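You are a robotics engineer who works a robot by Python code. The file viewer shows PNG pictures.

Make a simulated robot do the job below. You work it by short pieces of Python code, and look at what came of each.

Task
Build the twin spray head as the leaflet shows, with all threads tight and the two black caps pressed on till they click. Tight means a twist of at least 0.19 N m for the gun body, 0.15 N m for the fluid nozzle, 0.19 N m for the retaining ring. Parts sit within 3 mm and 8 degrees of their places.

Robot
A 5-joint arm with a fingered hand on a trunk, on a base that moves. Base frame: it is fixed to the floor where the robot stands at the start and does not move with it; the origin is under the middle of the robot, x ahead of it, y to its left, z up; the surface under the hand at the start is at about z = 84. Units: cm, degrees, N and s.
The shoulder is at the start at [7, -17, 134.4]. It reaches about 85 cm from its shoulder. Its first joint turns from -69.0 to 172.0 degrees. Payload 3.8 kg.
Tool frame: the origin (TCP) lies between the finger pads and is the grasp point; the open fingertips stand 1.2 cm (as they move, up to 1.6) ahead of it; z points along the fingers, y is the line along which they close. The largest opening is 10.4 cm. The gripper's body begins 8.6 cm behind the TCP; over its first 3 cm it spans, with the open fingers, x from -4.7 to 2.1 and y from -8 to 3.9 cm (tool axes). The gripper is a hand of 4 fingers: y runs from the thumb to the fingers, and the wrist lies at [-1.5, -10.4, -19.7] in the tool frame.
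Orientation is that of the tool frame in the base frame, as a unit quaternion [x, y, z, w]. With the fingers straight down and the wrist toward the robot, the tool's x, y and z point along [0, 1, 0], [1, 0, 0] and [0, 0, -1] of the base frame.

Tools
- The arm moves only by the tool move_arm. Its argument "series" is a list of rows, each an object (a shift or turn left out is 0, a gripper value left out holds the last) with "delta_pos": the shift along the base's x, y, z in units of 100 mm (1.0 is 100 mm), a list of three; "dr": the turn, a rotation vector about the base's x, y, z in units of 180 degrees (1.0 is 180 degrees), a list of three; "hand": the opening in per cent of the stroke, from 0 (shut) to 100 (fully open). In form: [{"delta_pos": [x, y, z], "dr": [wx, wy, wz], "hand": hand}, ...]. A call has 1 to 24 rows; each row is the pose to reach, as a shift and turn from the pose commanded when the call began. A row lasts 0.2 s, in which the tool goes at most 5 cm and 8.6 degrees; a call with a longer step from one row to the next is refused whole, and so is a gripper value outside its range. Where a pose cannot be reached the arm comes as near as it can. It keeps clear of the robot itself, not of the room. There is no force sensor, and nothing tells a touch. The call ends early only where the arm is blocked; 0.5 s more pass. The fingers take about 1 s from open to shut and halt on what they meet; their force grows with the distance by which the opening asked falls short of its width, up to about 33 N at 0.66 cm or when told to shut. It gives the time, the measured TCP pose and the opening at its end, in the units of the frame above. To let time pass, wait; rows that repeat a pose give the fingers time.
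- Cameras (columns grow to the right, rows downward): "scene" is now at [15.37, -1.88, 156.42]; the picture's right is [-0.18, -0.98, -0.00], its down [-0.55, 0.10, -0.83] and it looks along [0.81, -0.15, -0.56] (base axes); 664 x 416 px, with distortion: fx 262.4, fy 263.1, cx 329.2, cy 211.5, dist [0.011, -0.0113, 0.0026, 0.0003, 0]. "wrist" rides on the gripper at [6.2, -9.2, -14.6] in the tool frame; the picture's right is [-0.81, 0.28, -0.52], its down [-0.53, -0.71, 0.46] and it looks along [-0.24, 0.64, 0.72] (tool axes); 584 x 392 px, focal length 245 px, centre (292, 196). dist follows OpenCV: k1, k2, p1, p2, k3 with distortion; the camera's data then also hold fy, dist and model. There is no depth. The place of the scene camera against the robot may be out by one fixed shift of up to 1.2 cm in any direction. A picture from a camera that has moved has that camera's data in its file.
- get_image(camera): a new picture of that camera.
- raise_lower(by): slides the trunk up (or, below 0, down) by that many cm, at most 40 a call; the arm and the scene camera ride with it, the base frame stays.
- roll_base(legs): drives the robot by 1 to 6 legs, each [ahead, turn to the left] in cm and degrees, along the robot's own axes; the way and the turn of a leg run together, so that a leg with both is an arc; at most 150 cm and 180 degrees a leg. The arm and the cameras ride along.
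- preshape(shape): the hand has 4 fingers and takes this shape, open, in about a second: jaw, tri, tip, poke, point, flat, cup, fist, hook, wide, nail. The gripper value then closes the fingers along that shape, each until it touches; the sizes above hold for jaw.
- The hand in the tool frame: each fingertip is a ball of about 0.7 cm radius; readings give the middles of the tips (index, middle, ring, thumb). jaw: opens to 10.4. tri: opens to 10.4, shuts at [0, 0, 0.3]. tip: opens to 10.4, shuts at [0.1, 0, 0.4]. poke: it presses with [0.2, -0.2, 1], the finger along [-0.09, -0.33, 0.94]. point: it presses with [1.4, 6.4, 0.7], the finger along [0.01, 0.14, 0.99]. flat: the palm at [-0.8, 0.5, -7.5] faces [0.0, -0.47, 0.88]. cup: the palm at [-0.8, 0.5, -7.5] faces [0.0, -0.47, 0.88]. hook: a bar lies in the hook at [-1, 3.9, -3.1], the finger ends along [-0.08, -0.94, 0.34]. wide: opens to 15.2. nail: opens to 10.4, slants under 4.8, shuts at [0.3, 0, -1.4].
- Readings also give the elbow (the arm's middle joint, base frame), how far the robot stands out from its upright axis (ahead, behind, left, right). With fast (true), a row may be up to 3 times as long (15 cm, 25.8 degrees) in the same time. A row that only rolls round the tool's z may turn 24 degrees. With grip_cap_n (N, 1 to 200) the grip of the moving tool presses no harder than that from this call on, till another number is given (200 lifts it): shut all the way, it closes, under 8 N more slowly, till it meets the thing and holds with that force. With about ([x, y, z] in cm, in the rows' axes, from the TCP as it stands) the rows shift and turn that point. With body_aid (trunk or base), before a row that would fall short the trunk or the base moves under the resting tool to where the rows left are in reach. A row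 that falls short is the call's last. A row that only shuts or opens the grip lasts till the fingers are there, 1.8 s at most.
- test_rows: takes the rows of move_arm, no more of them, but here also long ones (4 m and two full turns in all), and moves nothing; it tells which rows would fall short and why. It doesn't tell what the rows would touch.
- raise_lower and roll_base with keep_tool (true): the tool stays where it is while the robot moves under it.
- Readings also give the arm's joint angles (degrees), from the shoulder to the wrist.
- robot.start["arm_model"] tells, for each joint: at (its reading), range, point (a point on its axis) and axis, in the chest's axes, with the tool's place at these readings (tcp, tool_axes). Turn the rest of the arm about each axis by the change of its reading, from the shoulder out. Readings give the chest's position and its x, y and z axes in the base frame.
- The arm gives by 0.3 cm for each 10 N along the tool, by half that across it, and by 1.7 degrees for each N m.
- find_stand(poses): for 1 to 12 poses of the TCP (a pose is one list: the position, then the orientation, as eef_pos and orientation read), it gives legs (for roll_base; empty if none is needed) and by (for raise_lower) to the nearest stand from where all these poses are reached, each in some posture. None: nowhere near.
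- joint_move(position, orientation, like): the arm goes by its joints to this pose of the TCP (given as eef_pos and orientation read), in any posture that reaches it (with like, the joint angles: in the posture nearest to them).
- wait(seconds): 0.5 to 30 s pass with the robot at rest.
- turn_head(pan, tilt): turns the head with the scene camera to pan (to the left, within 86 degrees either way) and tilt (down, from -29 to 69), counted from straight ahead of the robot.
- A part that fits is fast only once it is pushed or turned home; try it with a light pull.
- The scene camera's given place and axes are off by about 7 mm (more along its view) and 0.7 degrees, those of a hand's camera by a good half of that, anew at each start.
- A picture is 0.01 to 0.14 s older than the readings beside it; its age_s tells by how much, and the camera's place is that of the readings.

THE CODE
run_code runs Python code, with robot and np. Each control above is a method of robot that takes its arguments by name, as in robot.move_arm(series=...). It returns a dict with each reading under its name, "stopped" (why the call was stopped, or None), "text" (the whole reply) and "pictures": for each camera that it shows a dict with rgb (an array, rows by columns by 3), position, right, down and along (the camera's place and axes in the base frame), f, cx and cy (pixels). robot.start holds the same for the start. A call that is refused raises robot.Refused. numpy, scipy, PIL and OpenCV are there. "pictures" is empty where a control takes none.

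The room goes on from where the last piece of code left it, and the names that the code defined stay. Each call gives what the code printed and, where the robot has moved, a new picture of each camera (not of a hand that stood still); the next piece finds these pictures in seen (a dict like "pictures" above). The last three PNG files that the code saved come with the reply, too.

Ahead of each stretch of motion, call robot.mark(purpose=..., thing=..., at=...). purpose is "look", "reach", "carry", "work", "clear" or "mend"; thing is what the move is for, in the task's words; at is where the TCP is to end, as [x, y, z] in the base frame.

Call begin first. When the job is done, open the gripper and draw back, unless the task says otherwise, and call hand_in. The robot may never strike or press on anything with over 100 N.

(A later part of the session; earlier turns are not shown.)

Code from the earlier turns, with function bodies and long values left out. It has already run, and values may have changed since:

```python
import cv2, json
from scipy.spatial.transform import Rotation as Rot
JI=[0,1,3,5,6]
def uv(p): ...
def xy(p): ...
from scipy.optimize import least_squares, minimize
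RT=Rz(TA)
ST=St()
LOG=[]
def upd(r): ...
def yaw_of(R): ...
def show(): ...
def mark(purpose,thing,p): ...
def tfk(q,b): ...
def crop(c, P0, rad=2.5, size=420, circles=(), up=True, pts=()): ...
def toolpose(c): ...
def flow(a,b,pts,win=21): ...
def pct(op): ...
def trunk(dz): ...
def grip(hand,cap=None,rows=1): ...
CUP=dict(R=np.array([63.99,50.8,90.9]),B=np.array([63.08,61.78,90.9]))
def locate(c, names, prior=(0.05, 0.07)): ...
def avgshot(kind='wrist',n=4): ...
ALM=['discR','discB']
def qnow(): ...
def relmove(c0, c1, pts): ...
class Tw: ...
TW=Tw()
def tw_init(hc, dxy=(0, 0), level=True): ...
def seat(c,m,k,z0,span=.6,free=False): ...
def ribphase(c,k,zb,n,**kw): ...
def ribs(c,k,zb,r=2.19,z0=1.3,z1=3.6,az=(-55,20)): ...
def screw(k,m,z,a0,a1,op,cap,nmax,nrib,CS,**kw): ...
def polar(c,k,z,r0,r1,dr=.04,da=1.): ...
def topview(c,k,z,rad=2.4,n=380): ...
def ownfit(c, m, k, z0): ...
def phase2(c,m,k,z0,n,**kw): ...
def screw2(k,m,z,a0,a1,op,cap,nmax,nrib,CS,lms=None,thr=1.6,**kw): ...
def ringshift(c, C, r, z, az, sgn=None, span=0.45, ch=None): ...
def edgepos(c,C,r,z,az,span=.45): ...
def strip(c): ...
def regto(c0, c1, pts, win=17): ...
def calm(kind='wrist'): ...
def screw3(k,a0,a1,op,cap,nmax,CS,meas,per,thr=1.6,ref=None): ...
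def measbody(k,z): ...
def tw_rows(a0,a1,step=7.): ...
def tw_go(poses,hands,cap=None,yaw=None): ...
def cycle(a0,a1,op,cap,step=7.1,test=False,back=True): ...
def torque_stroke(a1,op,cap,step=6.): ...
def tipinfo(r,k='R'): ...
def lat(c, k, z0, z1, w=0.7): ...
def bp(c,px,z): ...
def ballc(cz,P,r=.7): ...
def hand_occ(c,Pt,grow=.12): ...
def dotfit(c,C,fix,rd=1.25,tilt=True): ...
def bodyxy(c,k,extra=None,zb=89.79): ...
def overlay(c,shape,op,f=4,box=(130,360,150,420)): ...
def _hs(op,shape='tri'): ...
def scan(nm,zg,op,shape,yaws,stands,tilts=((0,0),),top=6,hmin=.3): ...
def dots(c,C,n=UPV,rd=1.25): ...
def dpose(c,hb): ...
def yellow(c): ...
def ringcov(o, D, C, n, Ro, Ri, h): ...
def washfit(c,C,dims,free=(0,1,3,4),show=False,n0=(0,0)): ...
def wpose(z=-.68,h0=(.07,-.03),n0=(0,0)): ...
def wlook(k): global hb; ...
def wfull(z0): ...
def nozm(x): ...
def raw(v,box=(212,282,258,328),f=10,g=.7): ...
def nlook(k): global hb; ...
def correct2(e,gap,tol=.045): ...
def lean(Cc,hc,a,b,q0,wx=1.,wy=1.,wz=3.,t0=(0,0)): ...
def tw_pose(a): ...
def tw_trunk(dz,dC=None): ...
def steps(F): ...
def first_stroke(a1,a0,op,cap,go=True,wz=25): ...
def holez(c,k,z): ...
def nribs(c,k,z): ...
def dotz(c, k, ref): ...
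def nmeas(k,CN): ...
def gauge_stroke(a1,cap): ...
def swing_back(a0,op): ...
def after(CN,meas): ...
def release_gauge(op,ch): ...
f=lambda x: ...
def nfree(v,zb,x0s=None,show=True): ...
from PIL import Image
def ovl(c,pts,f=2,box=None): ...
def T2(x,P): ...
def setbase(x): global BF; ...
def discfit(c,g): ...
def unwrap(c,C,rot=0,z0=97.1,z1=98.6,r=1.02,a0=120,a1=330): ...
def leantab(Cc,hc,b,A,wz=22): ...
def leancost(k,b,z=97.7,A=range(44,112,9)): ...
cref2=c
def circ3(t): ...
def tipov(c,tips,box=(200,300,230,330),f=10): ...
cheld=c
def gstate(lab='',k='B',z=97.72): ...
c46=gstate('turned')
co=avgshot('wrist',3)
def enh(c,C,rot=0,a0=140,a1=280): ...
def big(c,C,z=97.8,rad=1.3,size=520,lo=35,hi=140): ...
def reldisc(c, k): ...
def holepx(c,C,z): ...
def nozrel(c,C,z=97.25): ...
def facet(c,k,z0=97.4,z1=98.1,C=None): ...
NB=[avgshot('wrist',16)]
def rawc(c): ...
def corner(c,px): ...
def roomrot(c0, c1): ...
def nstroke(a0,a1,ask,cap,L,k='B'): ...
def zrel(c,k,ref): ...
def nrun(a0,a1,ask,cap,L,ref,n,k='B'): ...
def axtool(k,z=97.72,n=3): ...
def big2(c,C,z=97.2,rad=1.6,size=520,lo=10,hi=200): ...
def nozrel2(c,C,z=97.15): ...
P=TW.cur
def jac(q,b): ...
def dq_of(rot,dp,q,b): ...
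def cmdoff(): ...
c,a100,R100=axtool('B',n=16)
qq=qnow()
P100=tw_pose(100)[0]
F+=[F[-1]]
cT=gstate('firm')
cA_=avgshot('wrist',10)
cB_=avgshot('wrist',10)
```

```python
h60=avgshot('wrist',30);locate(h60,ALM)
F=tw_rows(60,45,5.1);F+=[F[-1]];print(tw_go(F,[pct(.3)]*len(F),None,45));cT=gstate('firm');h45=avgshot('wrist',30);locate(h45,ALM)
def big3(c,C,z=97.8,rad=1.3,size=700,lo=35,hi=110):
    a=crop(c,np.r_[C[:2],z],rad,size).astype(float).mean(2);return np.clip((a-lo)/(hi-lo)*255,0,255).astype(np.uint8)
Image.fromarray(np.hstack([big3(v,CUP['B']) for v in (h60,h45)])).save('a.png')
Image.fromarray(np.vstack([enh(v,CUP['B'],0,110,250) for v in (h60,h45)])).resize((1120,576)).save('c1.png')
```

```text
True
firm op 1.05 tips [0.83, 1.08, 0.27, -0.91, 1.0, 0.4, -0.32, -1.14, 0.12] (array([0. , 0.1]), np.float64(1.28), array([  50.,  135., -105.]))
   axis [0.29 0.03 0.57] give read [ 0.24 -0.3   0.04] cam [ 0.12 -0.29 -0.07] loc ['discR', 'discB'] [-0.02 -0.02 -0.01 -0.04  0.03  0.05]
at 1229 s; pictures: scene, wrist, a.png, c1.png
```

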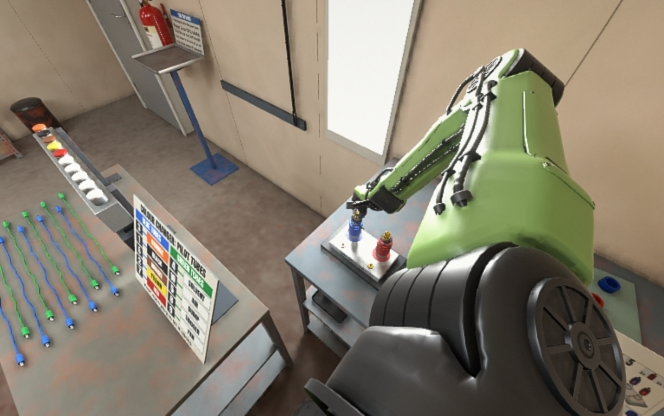

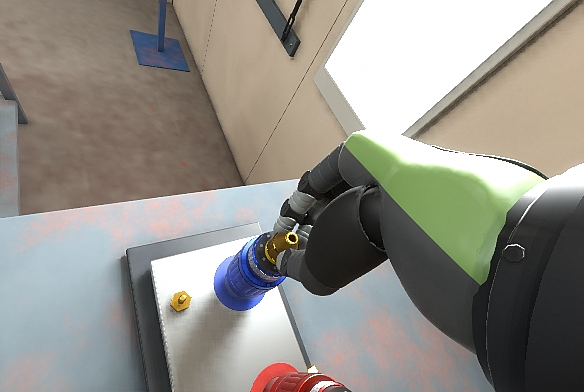

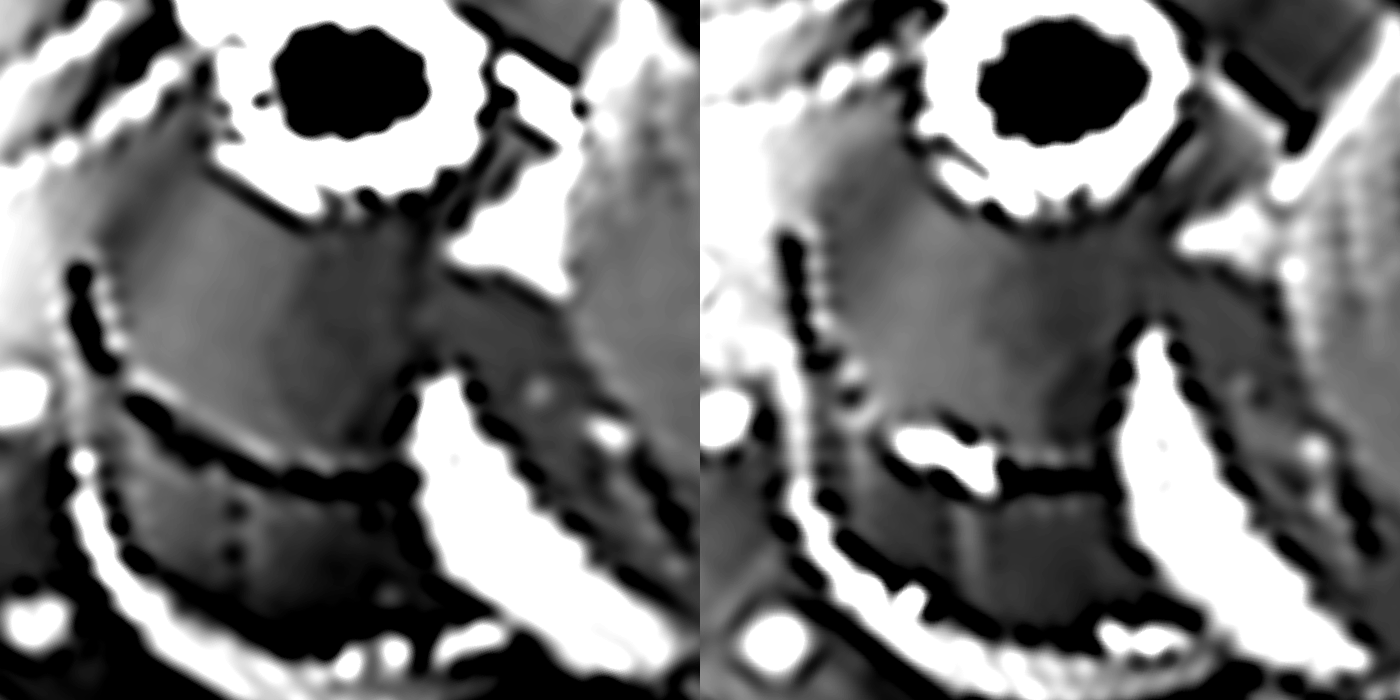

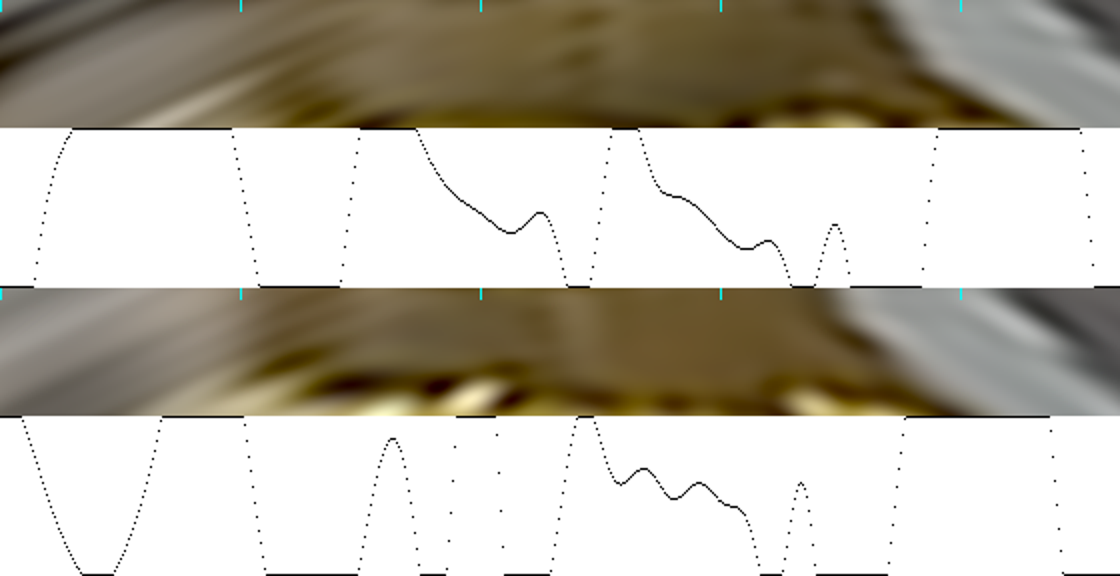

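```python
grip(pct(3.4));cO=avgshot('wrist',16);locate(cO,ALM);print('held minus free',roomrot(cO,h45),facet(cO,'B'))
Bk=tw_rows(45,76,6.3);assert steps([TW.cur]+Bk)<8.5;assert tw_go(Bk,[pct(3.4)]*len(Bk),None,76)
c76,a76,R76=axtool('B',n=24);print(nozrel2(c76,CUP['B']),facet(c76,'B'))
for a in (76,68,60,52,45): print(a,tw_pose(a)[1].round(1))
Image.fromarray(np.hstack([big(v,CUP['B'],hi=150) for v in (cO,c76)])).save('a.png')
Image.fromarray(np.vstack([enh(v,CUP['B'],0,140,280) for v in (cO,c76)])).resize((1120,576)).save('c1.png')
```

```text
held minus free (array([ 0.07, -0.21,  0.52]), array([ 0.2 , -0.11,  0.04]), 0.52) (0.7, 0.056)
   disc [ 0.07 -0.01] body [0.08 0.02] axis [0.18 0.13 0.49] [0.19 0.15 0.47]
(97.2, 8.5) (27.7, 0.057)
76 [-54.7  90.3  93.9 -13.6 102.2]
68 [-55.4  90.9  96.  -19.6 110.1]
60 [-60.7  97.5  97.8 -25.5 124.3]
52 [-64.5 101.8  99.7 -31.9 136.4]
45 [-64.5 101.1 100.1 -33.2 143.8]
at 1233 s; pictures: scene, wrist, a.png, c1.png
```

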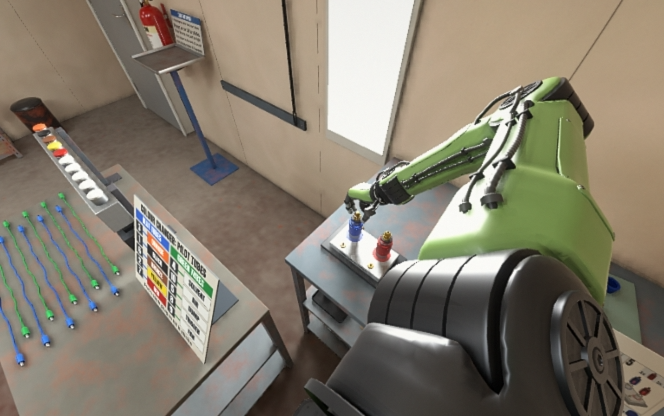

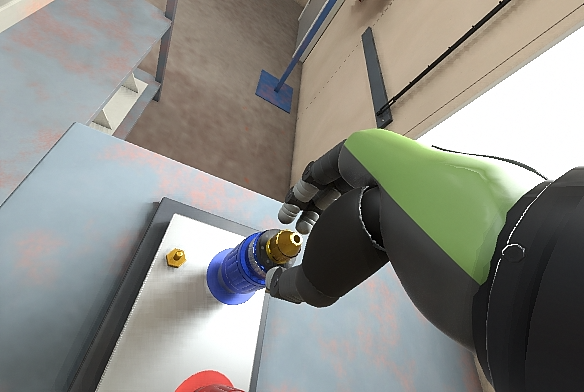

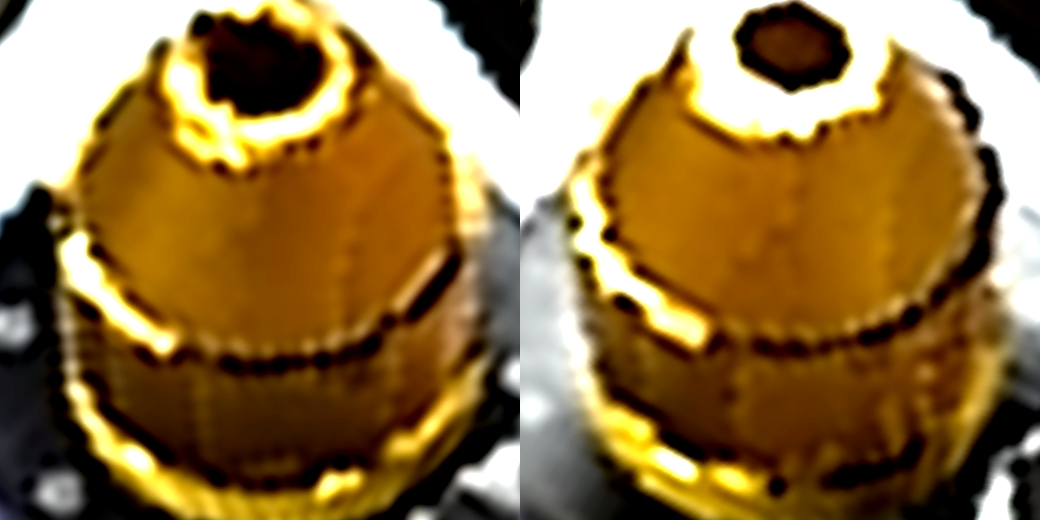

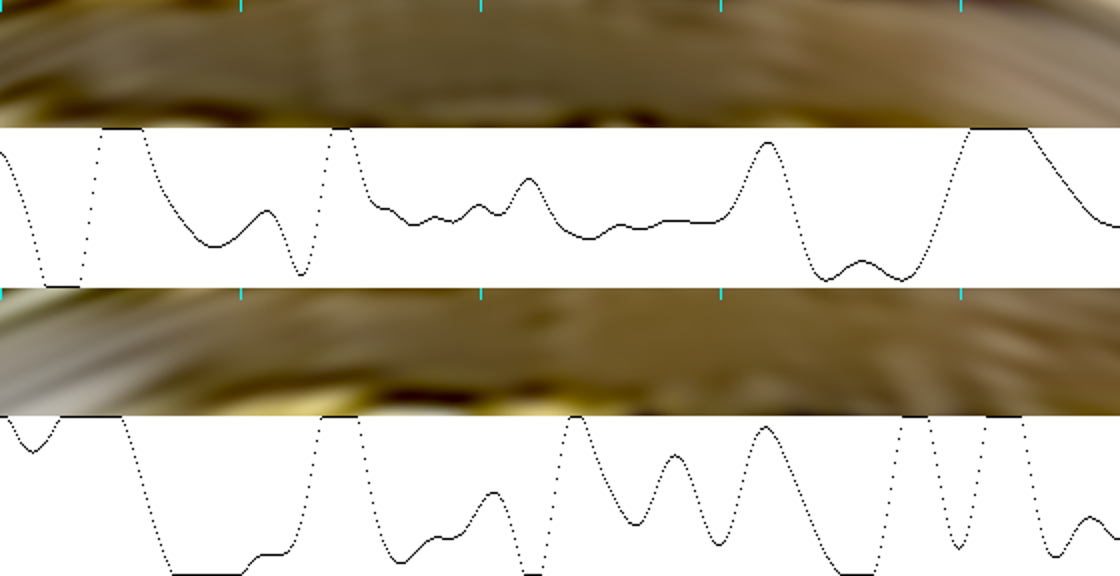

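```python
def farrot(c0,c1):
    g0=cv2.cvtColor(c0['rgb'],cv2.COLOR_RGB2GRAY);m=np.zeros(g0.shape,np.uint8);m[8:125,8:-8]=255;m[125:175,8:240]=255
    u0=cv2.goodFeaturesToTrack(g0,80,.01,7,mask=m)[:,0].astype(float);u1=u0+flow(c0,c1,u0,15);R0_=np.c_[c0['right'],c0['down'],c0['along']]
    d=np.c_[(u0-[c0['cx'],c0['cy']])/c0['f'],np.ones(len(u0))]@R0_.T
    def f(x):
        Q=d@(Rot.from_rotvec(np.radians(xy(x))).as_matrix()@R0_);return (Q[:,:2]/Q[:,2:]*c0['f']+[c0['cx'],c0['cy']]-u1).ravel()/.1
    o=least_squares(f,np.zeros(3),loss='cauchy');return o.x.round(2),len(u0),round(float(np.median(abs(o.fun)))*.1,2)
print(farrot(cO,h45),farrot(co,c46),farrot(cref2,cheld))
for r in LOG[-4:]: print(r['time_s'],r['opening'],np.array(r['joint angles'])[JI],round(yaw_of(RT.T@Rot.from_quat(r['orientation']).as_matrix()),2))
print(yaw_of(toolpose(rawc(h45))[1]),yaw_of(toolpose(rawc(cO))[1]))
a,b=h45['rgb'].astype(float),cO['rgb'].astype(float)
Image.fromarray(np.dstack([a.mean(2),b.mean(2),b.mean(2)]).astype(np.uint8)).resize((1168,784),Image.LANCZOS).save('a.png')
```

```text
(array([ 0.07, -0.18,  0.41]), 80, 0.79) (array([ 0.34,  0.03, -0.31]), 80, 1.1) (array([ 0.39, -0.14, -0.27]), 80, 1.34)
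1228.2 1.1 [-60.4  97.   97.7 -25.4 123.5] 60.11
1229.2 1.05 [-64.2 100.4 100.4 -33.8 142.9] 45.09
1230.9 3.53 [-64.6 101.  100.4 -33.6 143.8] 44.9
1232.5 3.53 [-54.8  90.3  93.7 -13.5 102.3] 75.86
44.96989373665116 44.93907412091927
at 1233 s; pictures: a.png
```

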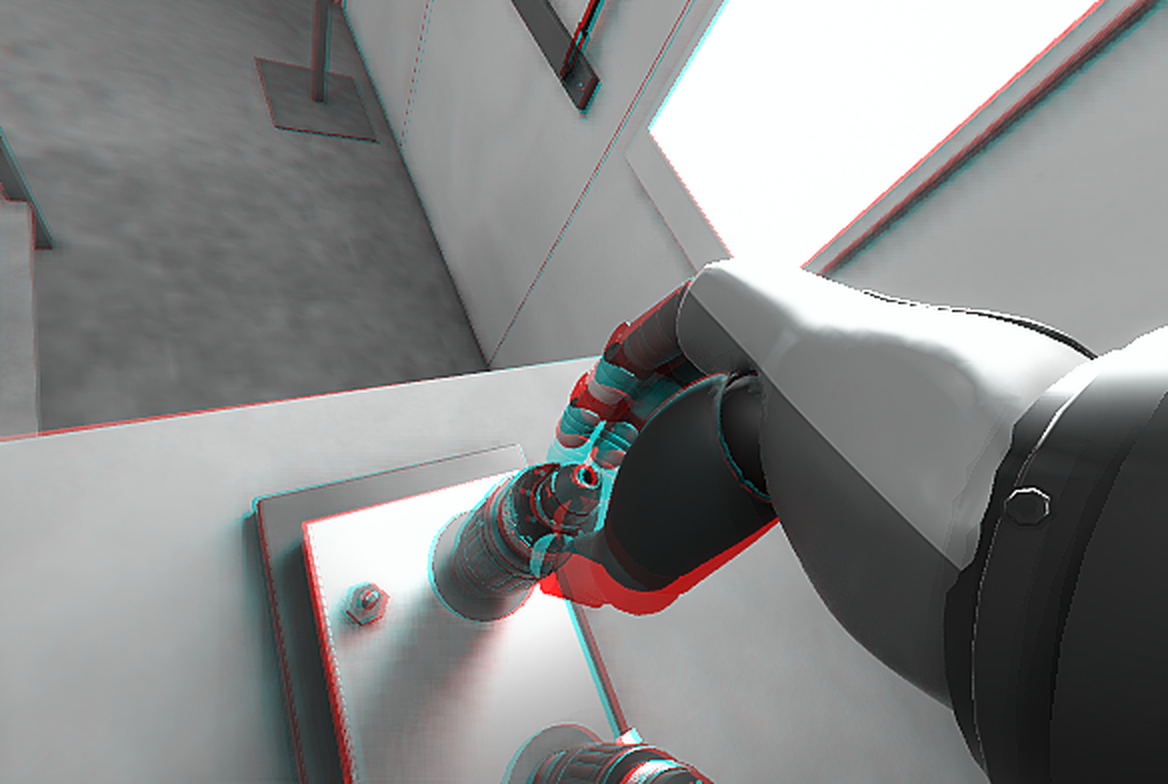

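```python
for i in range(len(LOG)-1):
    a,b=LOG[i],LOG[i+1]
    if b['opening']-a['opening']>.9 and np.linalg.norm(np.array(a['eef_pos'])-b['eef_pos'])<.8 and a['eef_pos'][2]>92:
        ya,yb=[yaw_of(RT.T@Rot.from_quat(r['orientation']).as_matrix()) for r in (a,b)]
        if abs(ya-yb)<2.5 and ya<70:
            print(i,a['time_s'],'op',a['opening'],'yaw %.1f d %.2f'%(yb,ya-yb),'dq',(np.array(a['joint angles'])-b['joint angles'])[JI].round(1),'dp',(uv(a['eef_pos'])-uv(b['eef_pos'])).round(2),'tips x',np.array(a['fingertips'])[[0,1,3],0])
```

```text
3 17.2 op 4.57 yaw 52.0 d 0.00 dq [ 0.   0.1 -0.2  0.3  0.1] dp [ 0.05 -0.02 -0.05] tips x [ 0.6  -1.05  0.04]
162 423.7 op 3.08 yaw 58.1 d 1.02 dq [ 0.7 -0.8  0.   0.7 -1.6] dp [ 0.03  0.23 -0.1 ] tips x [ 0.99 -0.84 -0.63]
201 601.0 op 3.12 yaw 60.1 d 1.03 dq [ 0.7 -0.7 -0.1  0.7 -1.6] dp [-0.23  0.19  0.17] tips x [ 1.02 -0.85 -0.76]
203 604.2 op 6.01 yaw 60.0 d 0.00 dq [ 0.  -0.1  0.   0.  -0.1] dp [ 0.02  0.02 -0.02] tips x [ 0.91 -0.96 -0.03]
337 930.0 op 1.06 yaw 49.9 d 0.22 dq [ 0.2 -0.1  0.   0.  -0.2] dp [-0.22  0.02  0.14] tips x [ 0.73 -0.86 -0.53]
340 936.7 op 0.45 yaw 50.0 d -0.16 dq [ 0.4 -0.6  0.5 -0.3 -0.6] dp [-0.32 -0.23 -0.03] tips x [ 1.1  -0.98 -0.51]
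399 1160.9 op 0.0 yaw 50.9 d -0.10 dq [ 0.2  0.   0.2 -0.1  0. ] dp [-0.03  0.02  0.05] tips x [ 0.45 -1.04 -0.17]
405 1169.0 op 1.09 yaw 46.3 d -0.16 dq [ 0.   0.1 -0.4  0.4  0.3] dp [ 0.16 -0.12  0.27] tips x [ 0.97 -0.88 -0.27]
417 1195.4 op 1.09 yaw 46.1 d -0.16 dq [ 0.4 -0.4  0.1 -0.1 -0.4] dp [-0.32  0.05  0.2 ] tips x [ 0.98 -0.92 -0.13]
422 1209.3 op 0.88 yaw 44.3 d 0.06 dq [ 0.1  0.3  0.3 -0.3  0.4] dp [-0.39  0.07  0.18] tips x [ 0.98 -1.08  0.41]
425 1216.0 op 0.8 yaw 50.1 d 0.16 dq [ 0.2 -0.4  0.   0.1 -0.4] dp [0.03 0.07 0.22] tips x [ 0.96 -0.89 -0.23]
434 1229.2 op 1.05 yaw 44.9 d 0.19 dq [ 0.4 -0.6  0.  -0.2 -0.9] dp [ 0.17 -0.   -0.02] tips x [ 0.83 -0.91 -0.32]
at 1233 s; pictures: none, as the robot has not moved
```

```python
mark('work','fluid nozzle',TW.cur[0])
grip(0,15,3);cT=gstate('cap15');h76=avgshot('wrist',24);locate(h76,ALM);print(facet(h76,'B'))
Image.fromarray(np.hstack([big3(v,CUP['B'],hi=130) for v in (c76,h76)])).save('a.png')
Image.fromarray(np.vstack([enh(v,CUP['B'],0,140,280) for v in (c76,h76)])).resize((1120,576)).save('c1.png')
```

```text
cap15 op 1.21 tips [0.84, 0.97, 0.27, -0.97, 1.09, 0.26, -0.17, -1.07, 0.23] (array([-0.12,  0.18]), np.float64(1.25), array([ 40., 133., -92.]))
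   axis [0.08 0.19 0.58] give read [-0.07  0.15 -0.14] cam [-0.1   0.19 -0.03] loc ['discB'] [ 0.    0.09  0.01  0.05 -0.01  0.02]
(26.6, 0.014)
at 1234 s; pictures: scene, wrist, a.png, c1.png
```

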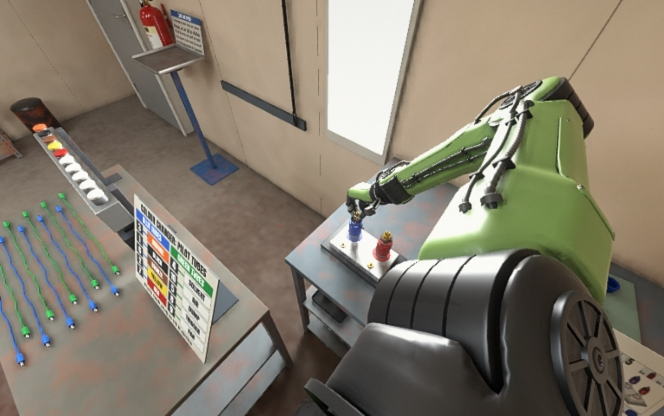

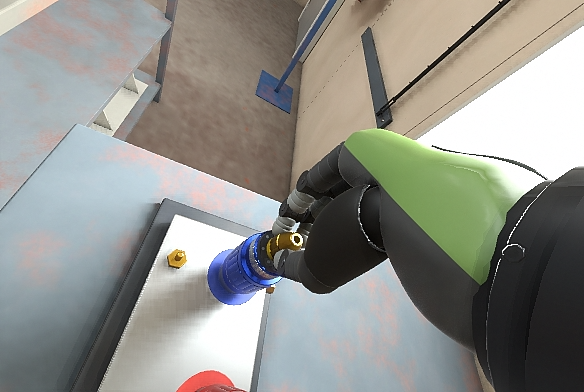

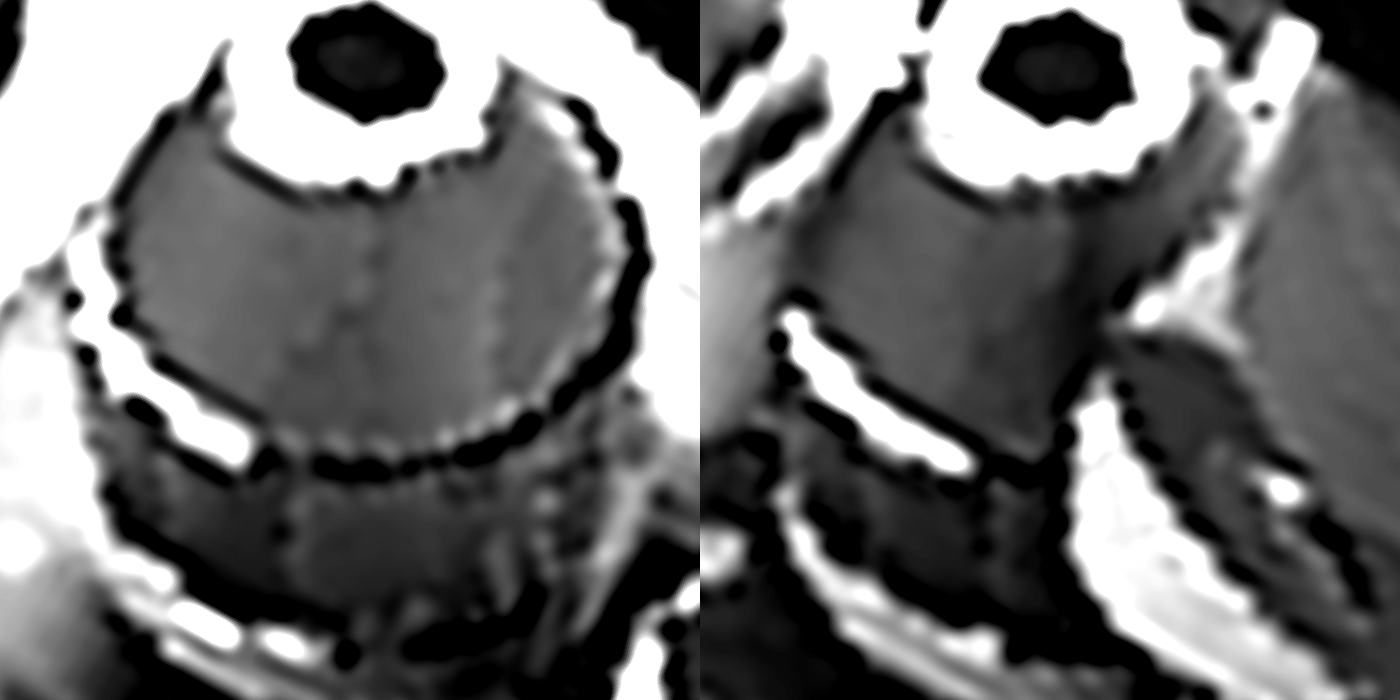

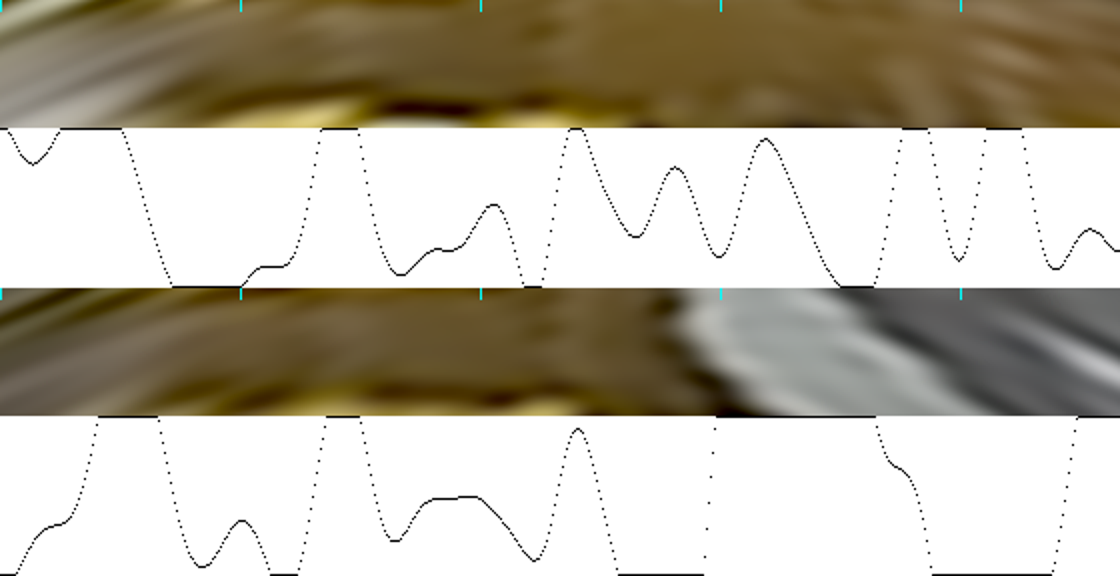

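```python
F=tw_rows(76,64,6.1)
print(tw_go(F,[0]*len(F),None,64));cT=gstate('cap15');h64=avgshot('wrist',24);locate(h64,ALM);print(facet(h64,'B'),ST.p-TW.cur[0],(ST.q-tw_pose(64)[1]).round(1))
Image.fromarray(np.hstack([big3(v,CUP['B'],hi=130) for v in (h76,h64)])).save('a.png')
Image.fromarray(np.vstack([enh(v,CUP['B'],0,140,280) for v in (h76,h64)])).resize((1120,576)).save('c1.png')
```

```text
True
cap15 op 0.96 tips [0.84, 0.97, 0.27, -0.91, 1.09, 0.32, -0.25, -1.02, 0.11] (array([-0.09,  0.19]), np.float64(1.22), array([ 40., 132., -97.]))
   axis [0.17 0.09 0.54] give read [ 0.09 -0.18  0.05] cam [-0.14 -0.22 -0.07] loc ['discB'] [-0.09  0.11 -0.02  0.05  0.06  0.02]
(10.2, 0.036) [ 0.06  0.02 -0.08] [ 0.  -0.2  0.1 -0.2 -0.4]
at 1235 s; pictures: scene, wrist, a.png, c1.png
```

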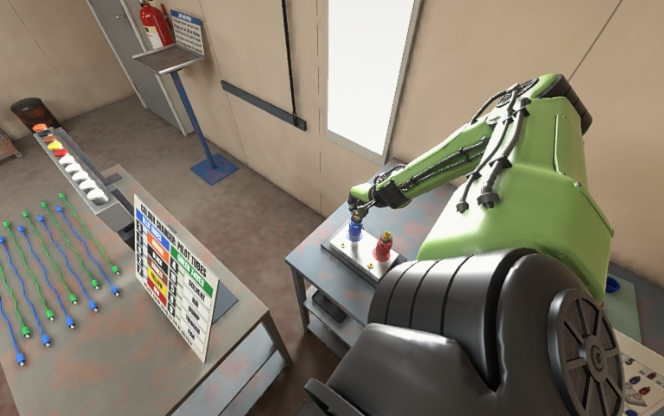

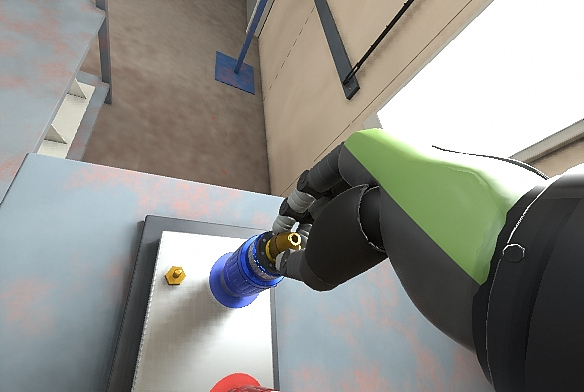

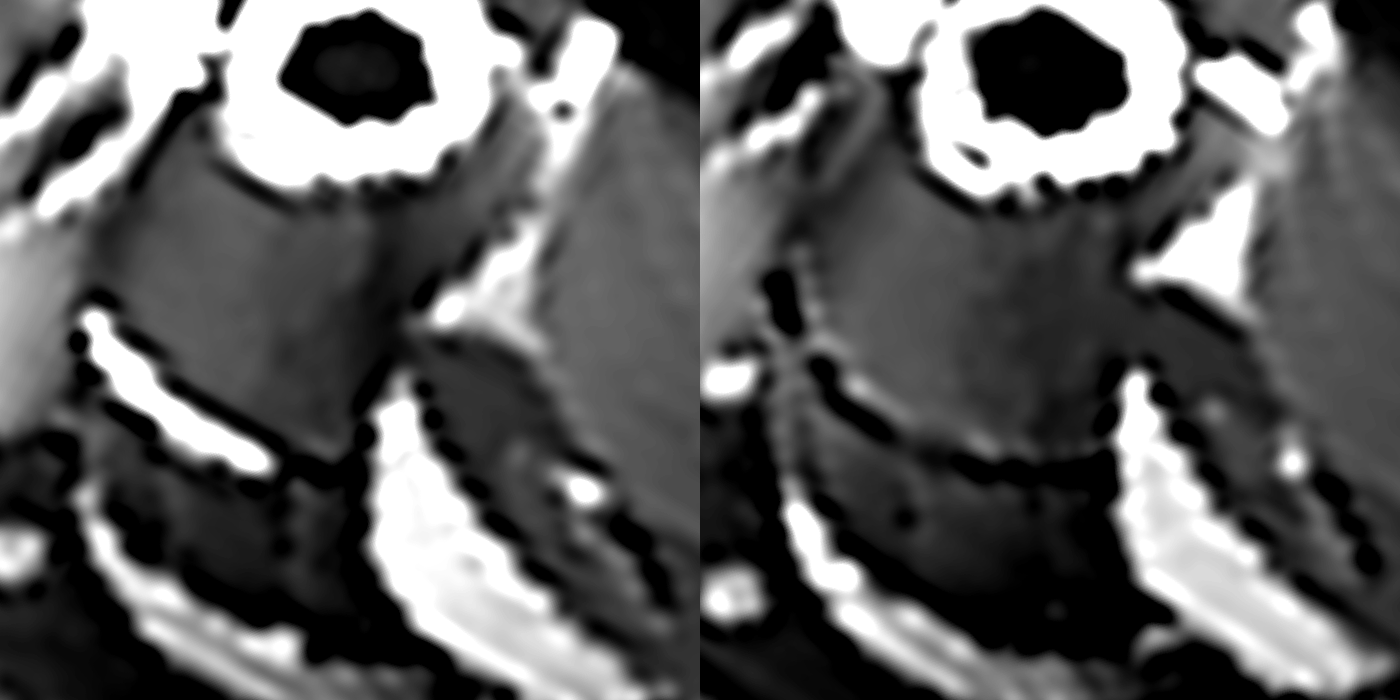

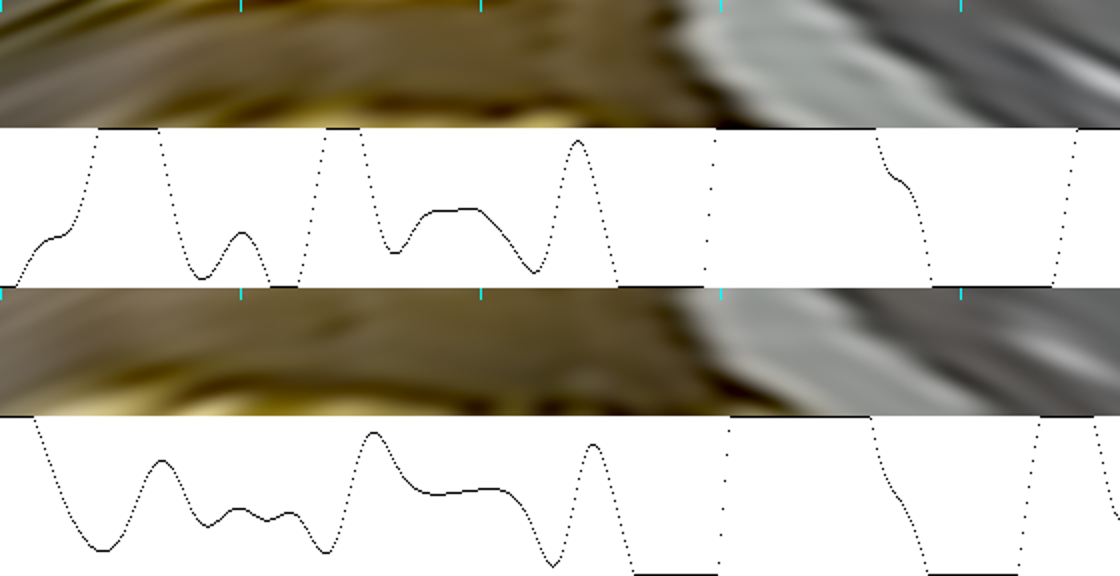

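```python
TW.hc=TW.hc+[-.04,-.16,0]
Bk=[TW.cur]+tw_rows(64,78,7.);assert steps([TW.cur]+Bk)<8.5;assert tw_go(Bk+[Bk[-1]],[pct(3.2)]*(len(Bk)+1),None,78)
c78,a78,R78=axtool('B',n=24);print(nozrel2(c78,CUP['B']),facet(c78,'B'),ST.op,ST.tips[[0,1,3]].ravel().tolist())
print([(r['opening'],round(np.mean(np.array(r['fingertips'])[:2,1])-r['fingertips'][3][1]-1.4,2)) for r in [LOG[i] for i in (326,330,334,338,386,390,394)]+LOG[-1:]])
grip(0,6,3);cT=gstate('cap6');h=avgshot('wrist',24);locate(h,ALM);print(facet(h,'B'))
Image.fromarray(tipov(h,ST.tips)).save('a.png')
```

```text
disc [ 0.14 -0.08] body [ 0.17 -0.05] axis [ 0.05 -0.15  0.56] [ 0.06 -0.12  0.55]
(97.17, 15.1) (4.2, 0.051) 3.25 [0.93, 2.35, 0.39, -0.9, 2.34, 0.41, -0.03, -2.53, 0.33]
[(3.4, np.float64(3.28)), (3.11, np.float64(3.32)), (3.22, np.float64(3.21)), (3.27, np.float64(3.34)), (3.07, np.float64(3.39)), (3.39, np.float64(3.28)), (3.22, np.float64(3.35)), (3.25, np.float64(3.48))]
cap6 op 1.21 tips [0.88, 0.99, 0.47, -0.98, 1.09, 0.34, -0.02, -1.78, 0.31] (array([-0.12, -0.22]), np.float64(1.57), array([ 50., 123., -86.]))
   axis [ 0.06 -0.12  0.53] give read [0.06 0.25 0.14] cam [-0.04  0.34 -0.07] loc ['discB'] [-0.09  0.09 -0.01  0.04  0.05  0.02]
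(2.5, 0.001)
at 1240 s; pictures: scene, wrist, a.png
```

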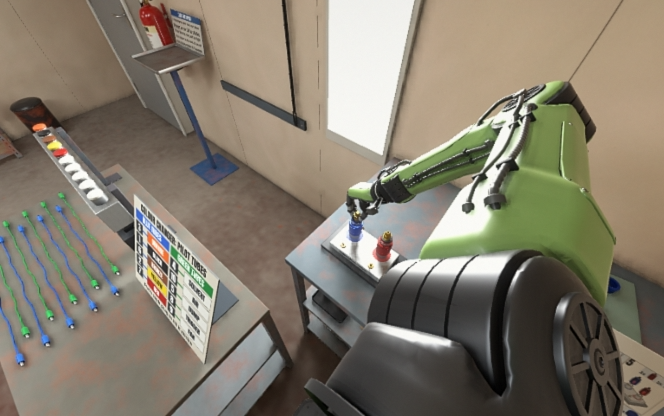

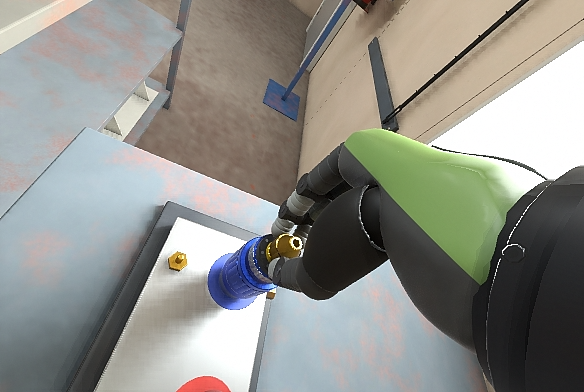

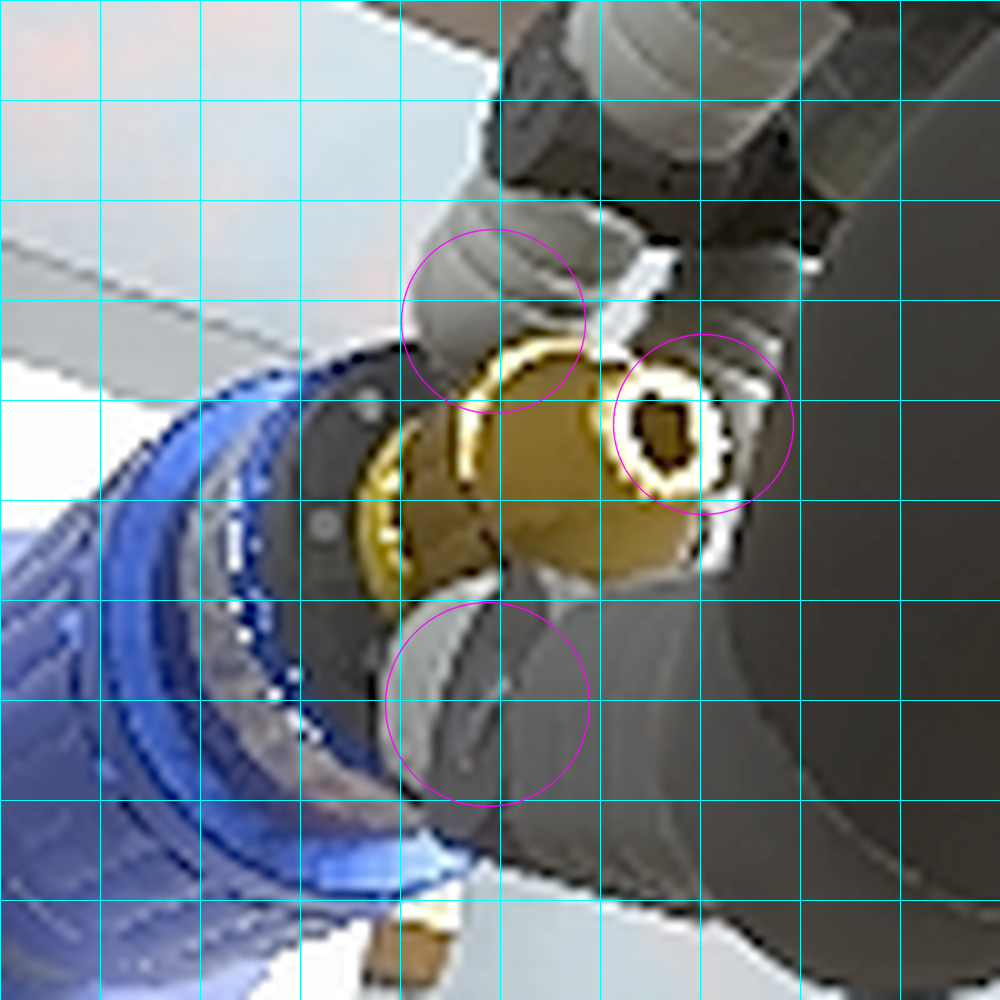

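```python
F=[TW.cur]+tw_rows(78,65,6.6)
print(tw_go(F,[0]*len(F),14,65));cT=gstate('cap14');h=avgshot('wrist',24);locate(h,ALM);print(facet(h,'B'),ST.p-TW.cur[0],(ST.q-tw_pose(65)[1]).round(1))
Image.fromarray(tipov(h,ST.tips)).save('a.png')
Image.fromarray(np.vstack([enh(v,CUP['B'],0,140,280) for v in (c78,h)])).resize((1120,576)).save('c1.png')
```

```text
True
cap14 op 1.2 tips [0.88, 0.99, 0.47, -0.98, 1.09, 0.34, -0.14, -1.87, 0.33] (array([-0.12, -0.27]), np.float64(1.6), array([ 51., 122., -91.]))
   axis [-0.   -0.13  0.52] give read [-0.23  0.16  0.03] cam [-0.26  0.11  0.14] loc ['discB'] [-0.09  0.08 -0.01  0.04  0.06  0.02]
(6.3, 0.026) [-0.05  0.14 -0.1 ] [-0.2  0.2  0.1  0.1  0. ]
at 1241 s; pictures: scene, wrist, a.png, c1.png
```

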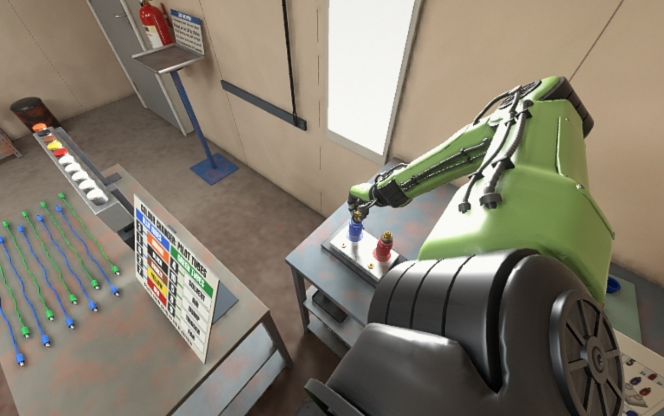

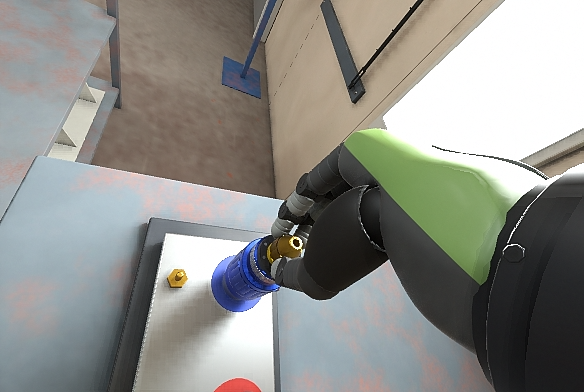

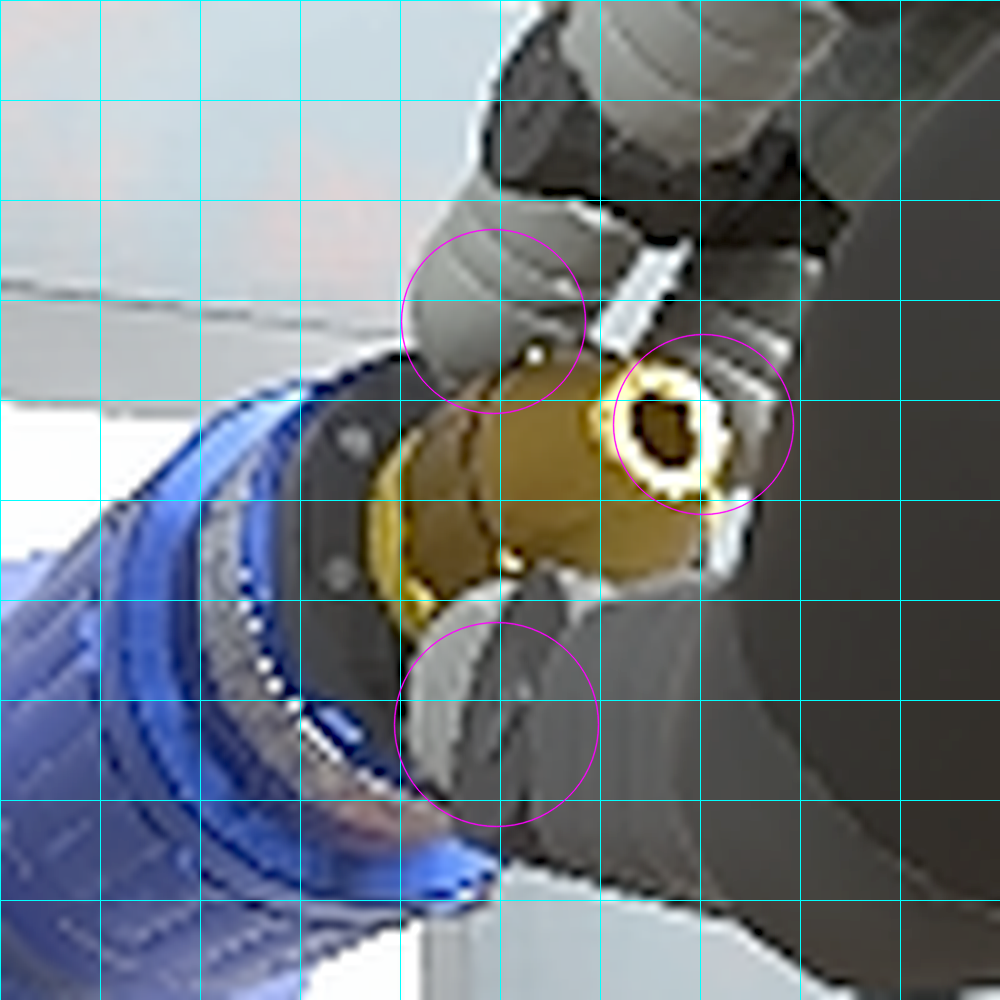

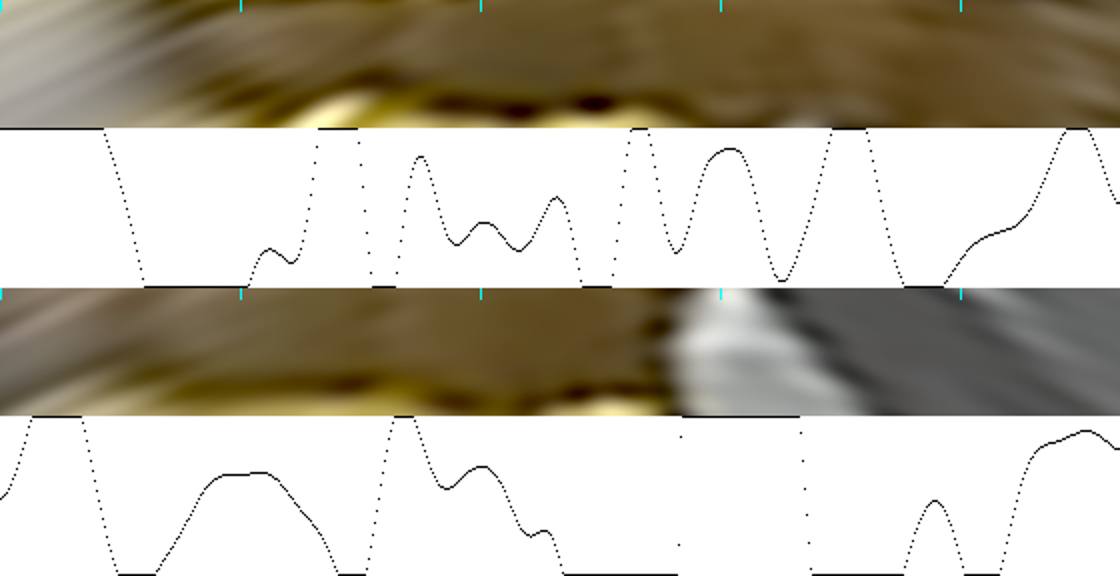

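```python
h0=h;grip(0,22,2);cT=gstate('cap22');h=avgshot('wrist',24);locate(h,ALM);print(facet(h,'B'),ST.p-TW.cur[0],(ST.q-tw_pose(65)[1]).round(1))
Image.fromarray(np.hstack([raw(v,(205,285,240,320),10) for v in (h0,h)])).save('a.png')
```

```text
cap22 op 0.73 tips [0.95, 0.43, 0.25, -1.2, 0.95, 0.62, 0.3, -0.69, -0.02] (array([-0.21,  0.35]), np.float64(1.16), array([  4., 149., -64.]))
   axis [-0.17  0.28  0.77] give read [-0.57  0.28  0.19] cam [-0.48  0.2   0.05] loc ['discB'] [-0.02  0.09 -0.01  0.05  0.02  0.02]
(0.9, 0.004) [-0.34 -0.21  0.25] [-0.9  1.1 -0.   0.5  1.2]
at 1241 s; pictures: scene, wrist, a.png
```

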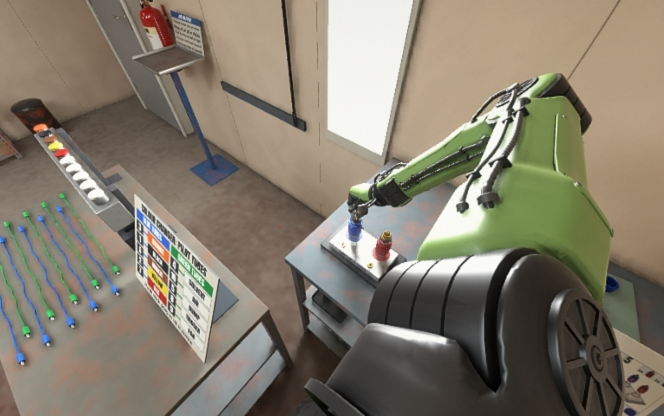

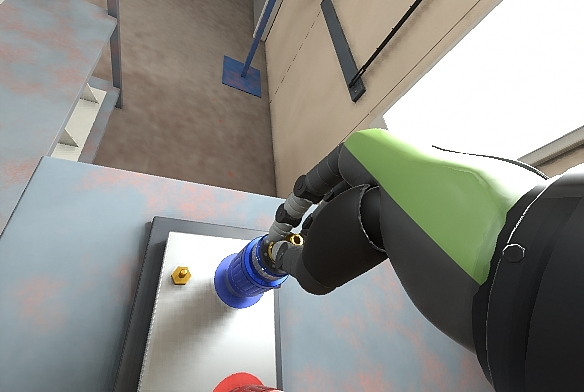

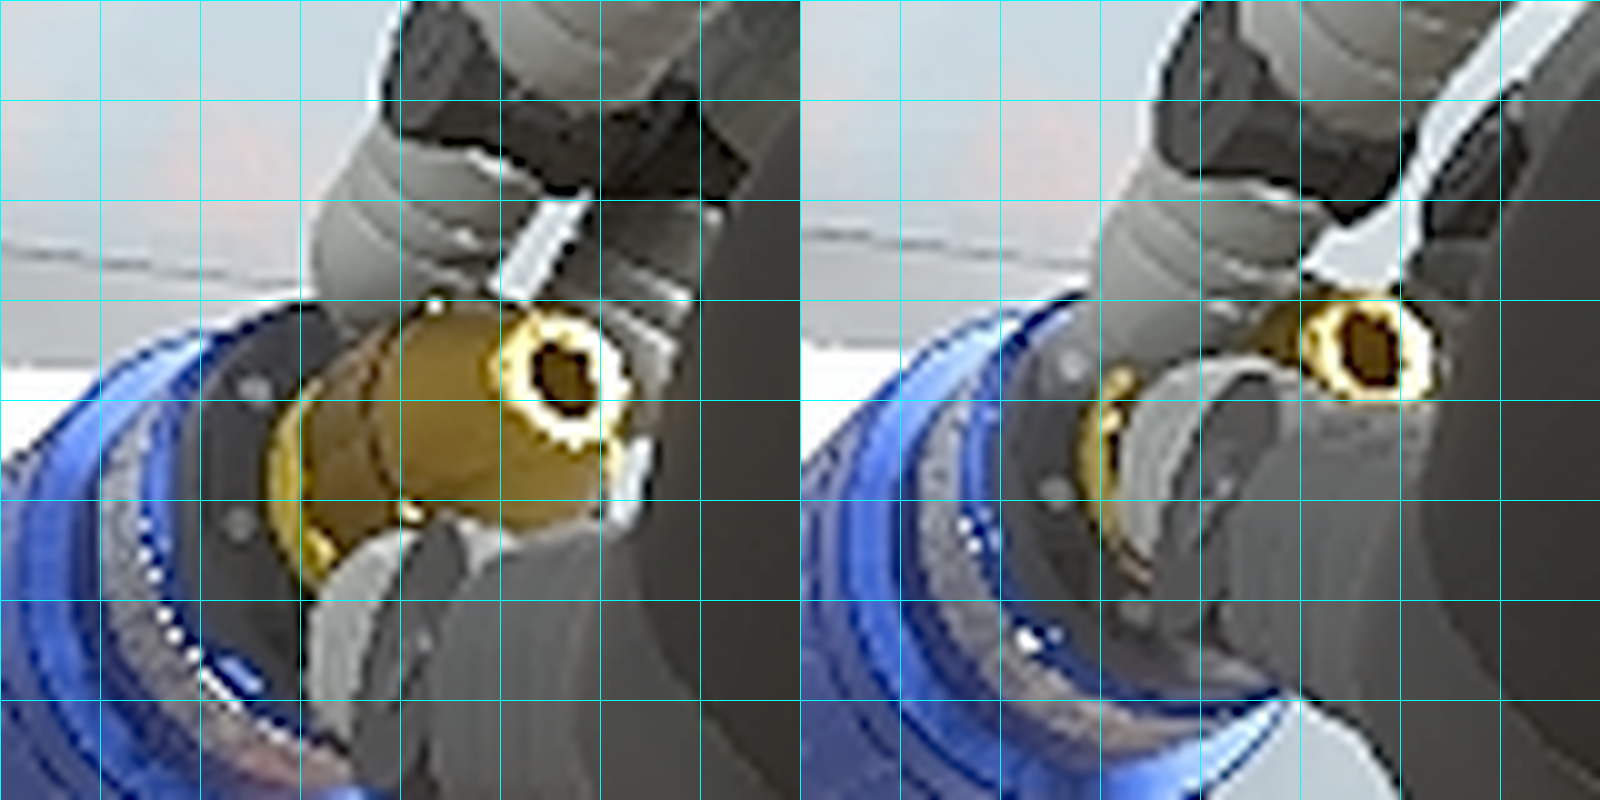

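```python
grip(pct(3.2),14);c65,a65,R65=axtool('B',n=24);print(nozrel2(c65,CUP['B']),facet(c65,'B'));show()
Image.fromarray(np.hstack([big(v,CUP['B'],hi=150) for v in (c78,c65)])).save('a.png')
Image.fromarray(np.vstack([enh(v,CUP['B'],0,140,280) for v in (c78,c65)])).resize((1120,576)).save('c1.png')
```

```text
STOPPED stopped in row 1: the arm was blocked; the commanded pose is now the measured one
   disc [0.   0.11] body [0.04 0.18] axis [-0.37  0.63  1.22] [-0.38  0.63  1.19]
(97.39, 45.0) (10.9, 0.045)
t 1242.0 p [65.05 58.65 98.79] yaw 64.8 z-axis [-2.51  0.3 ] q [-57.2  93.4  96.  -19.4 116.8] b [ 12.53  21.35  91.29 143.67] op 0.83 stop stopped in row 1: the arm was blocked; the commanded pose is now the measured one
at 1242 s; pictures: scene, wrist, a.png, c1.png
```

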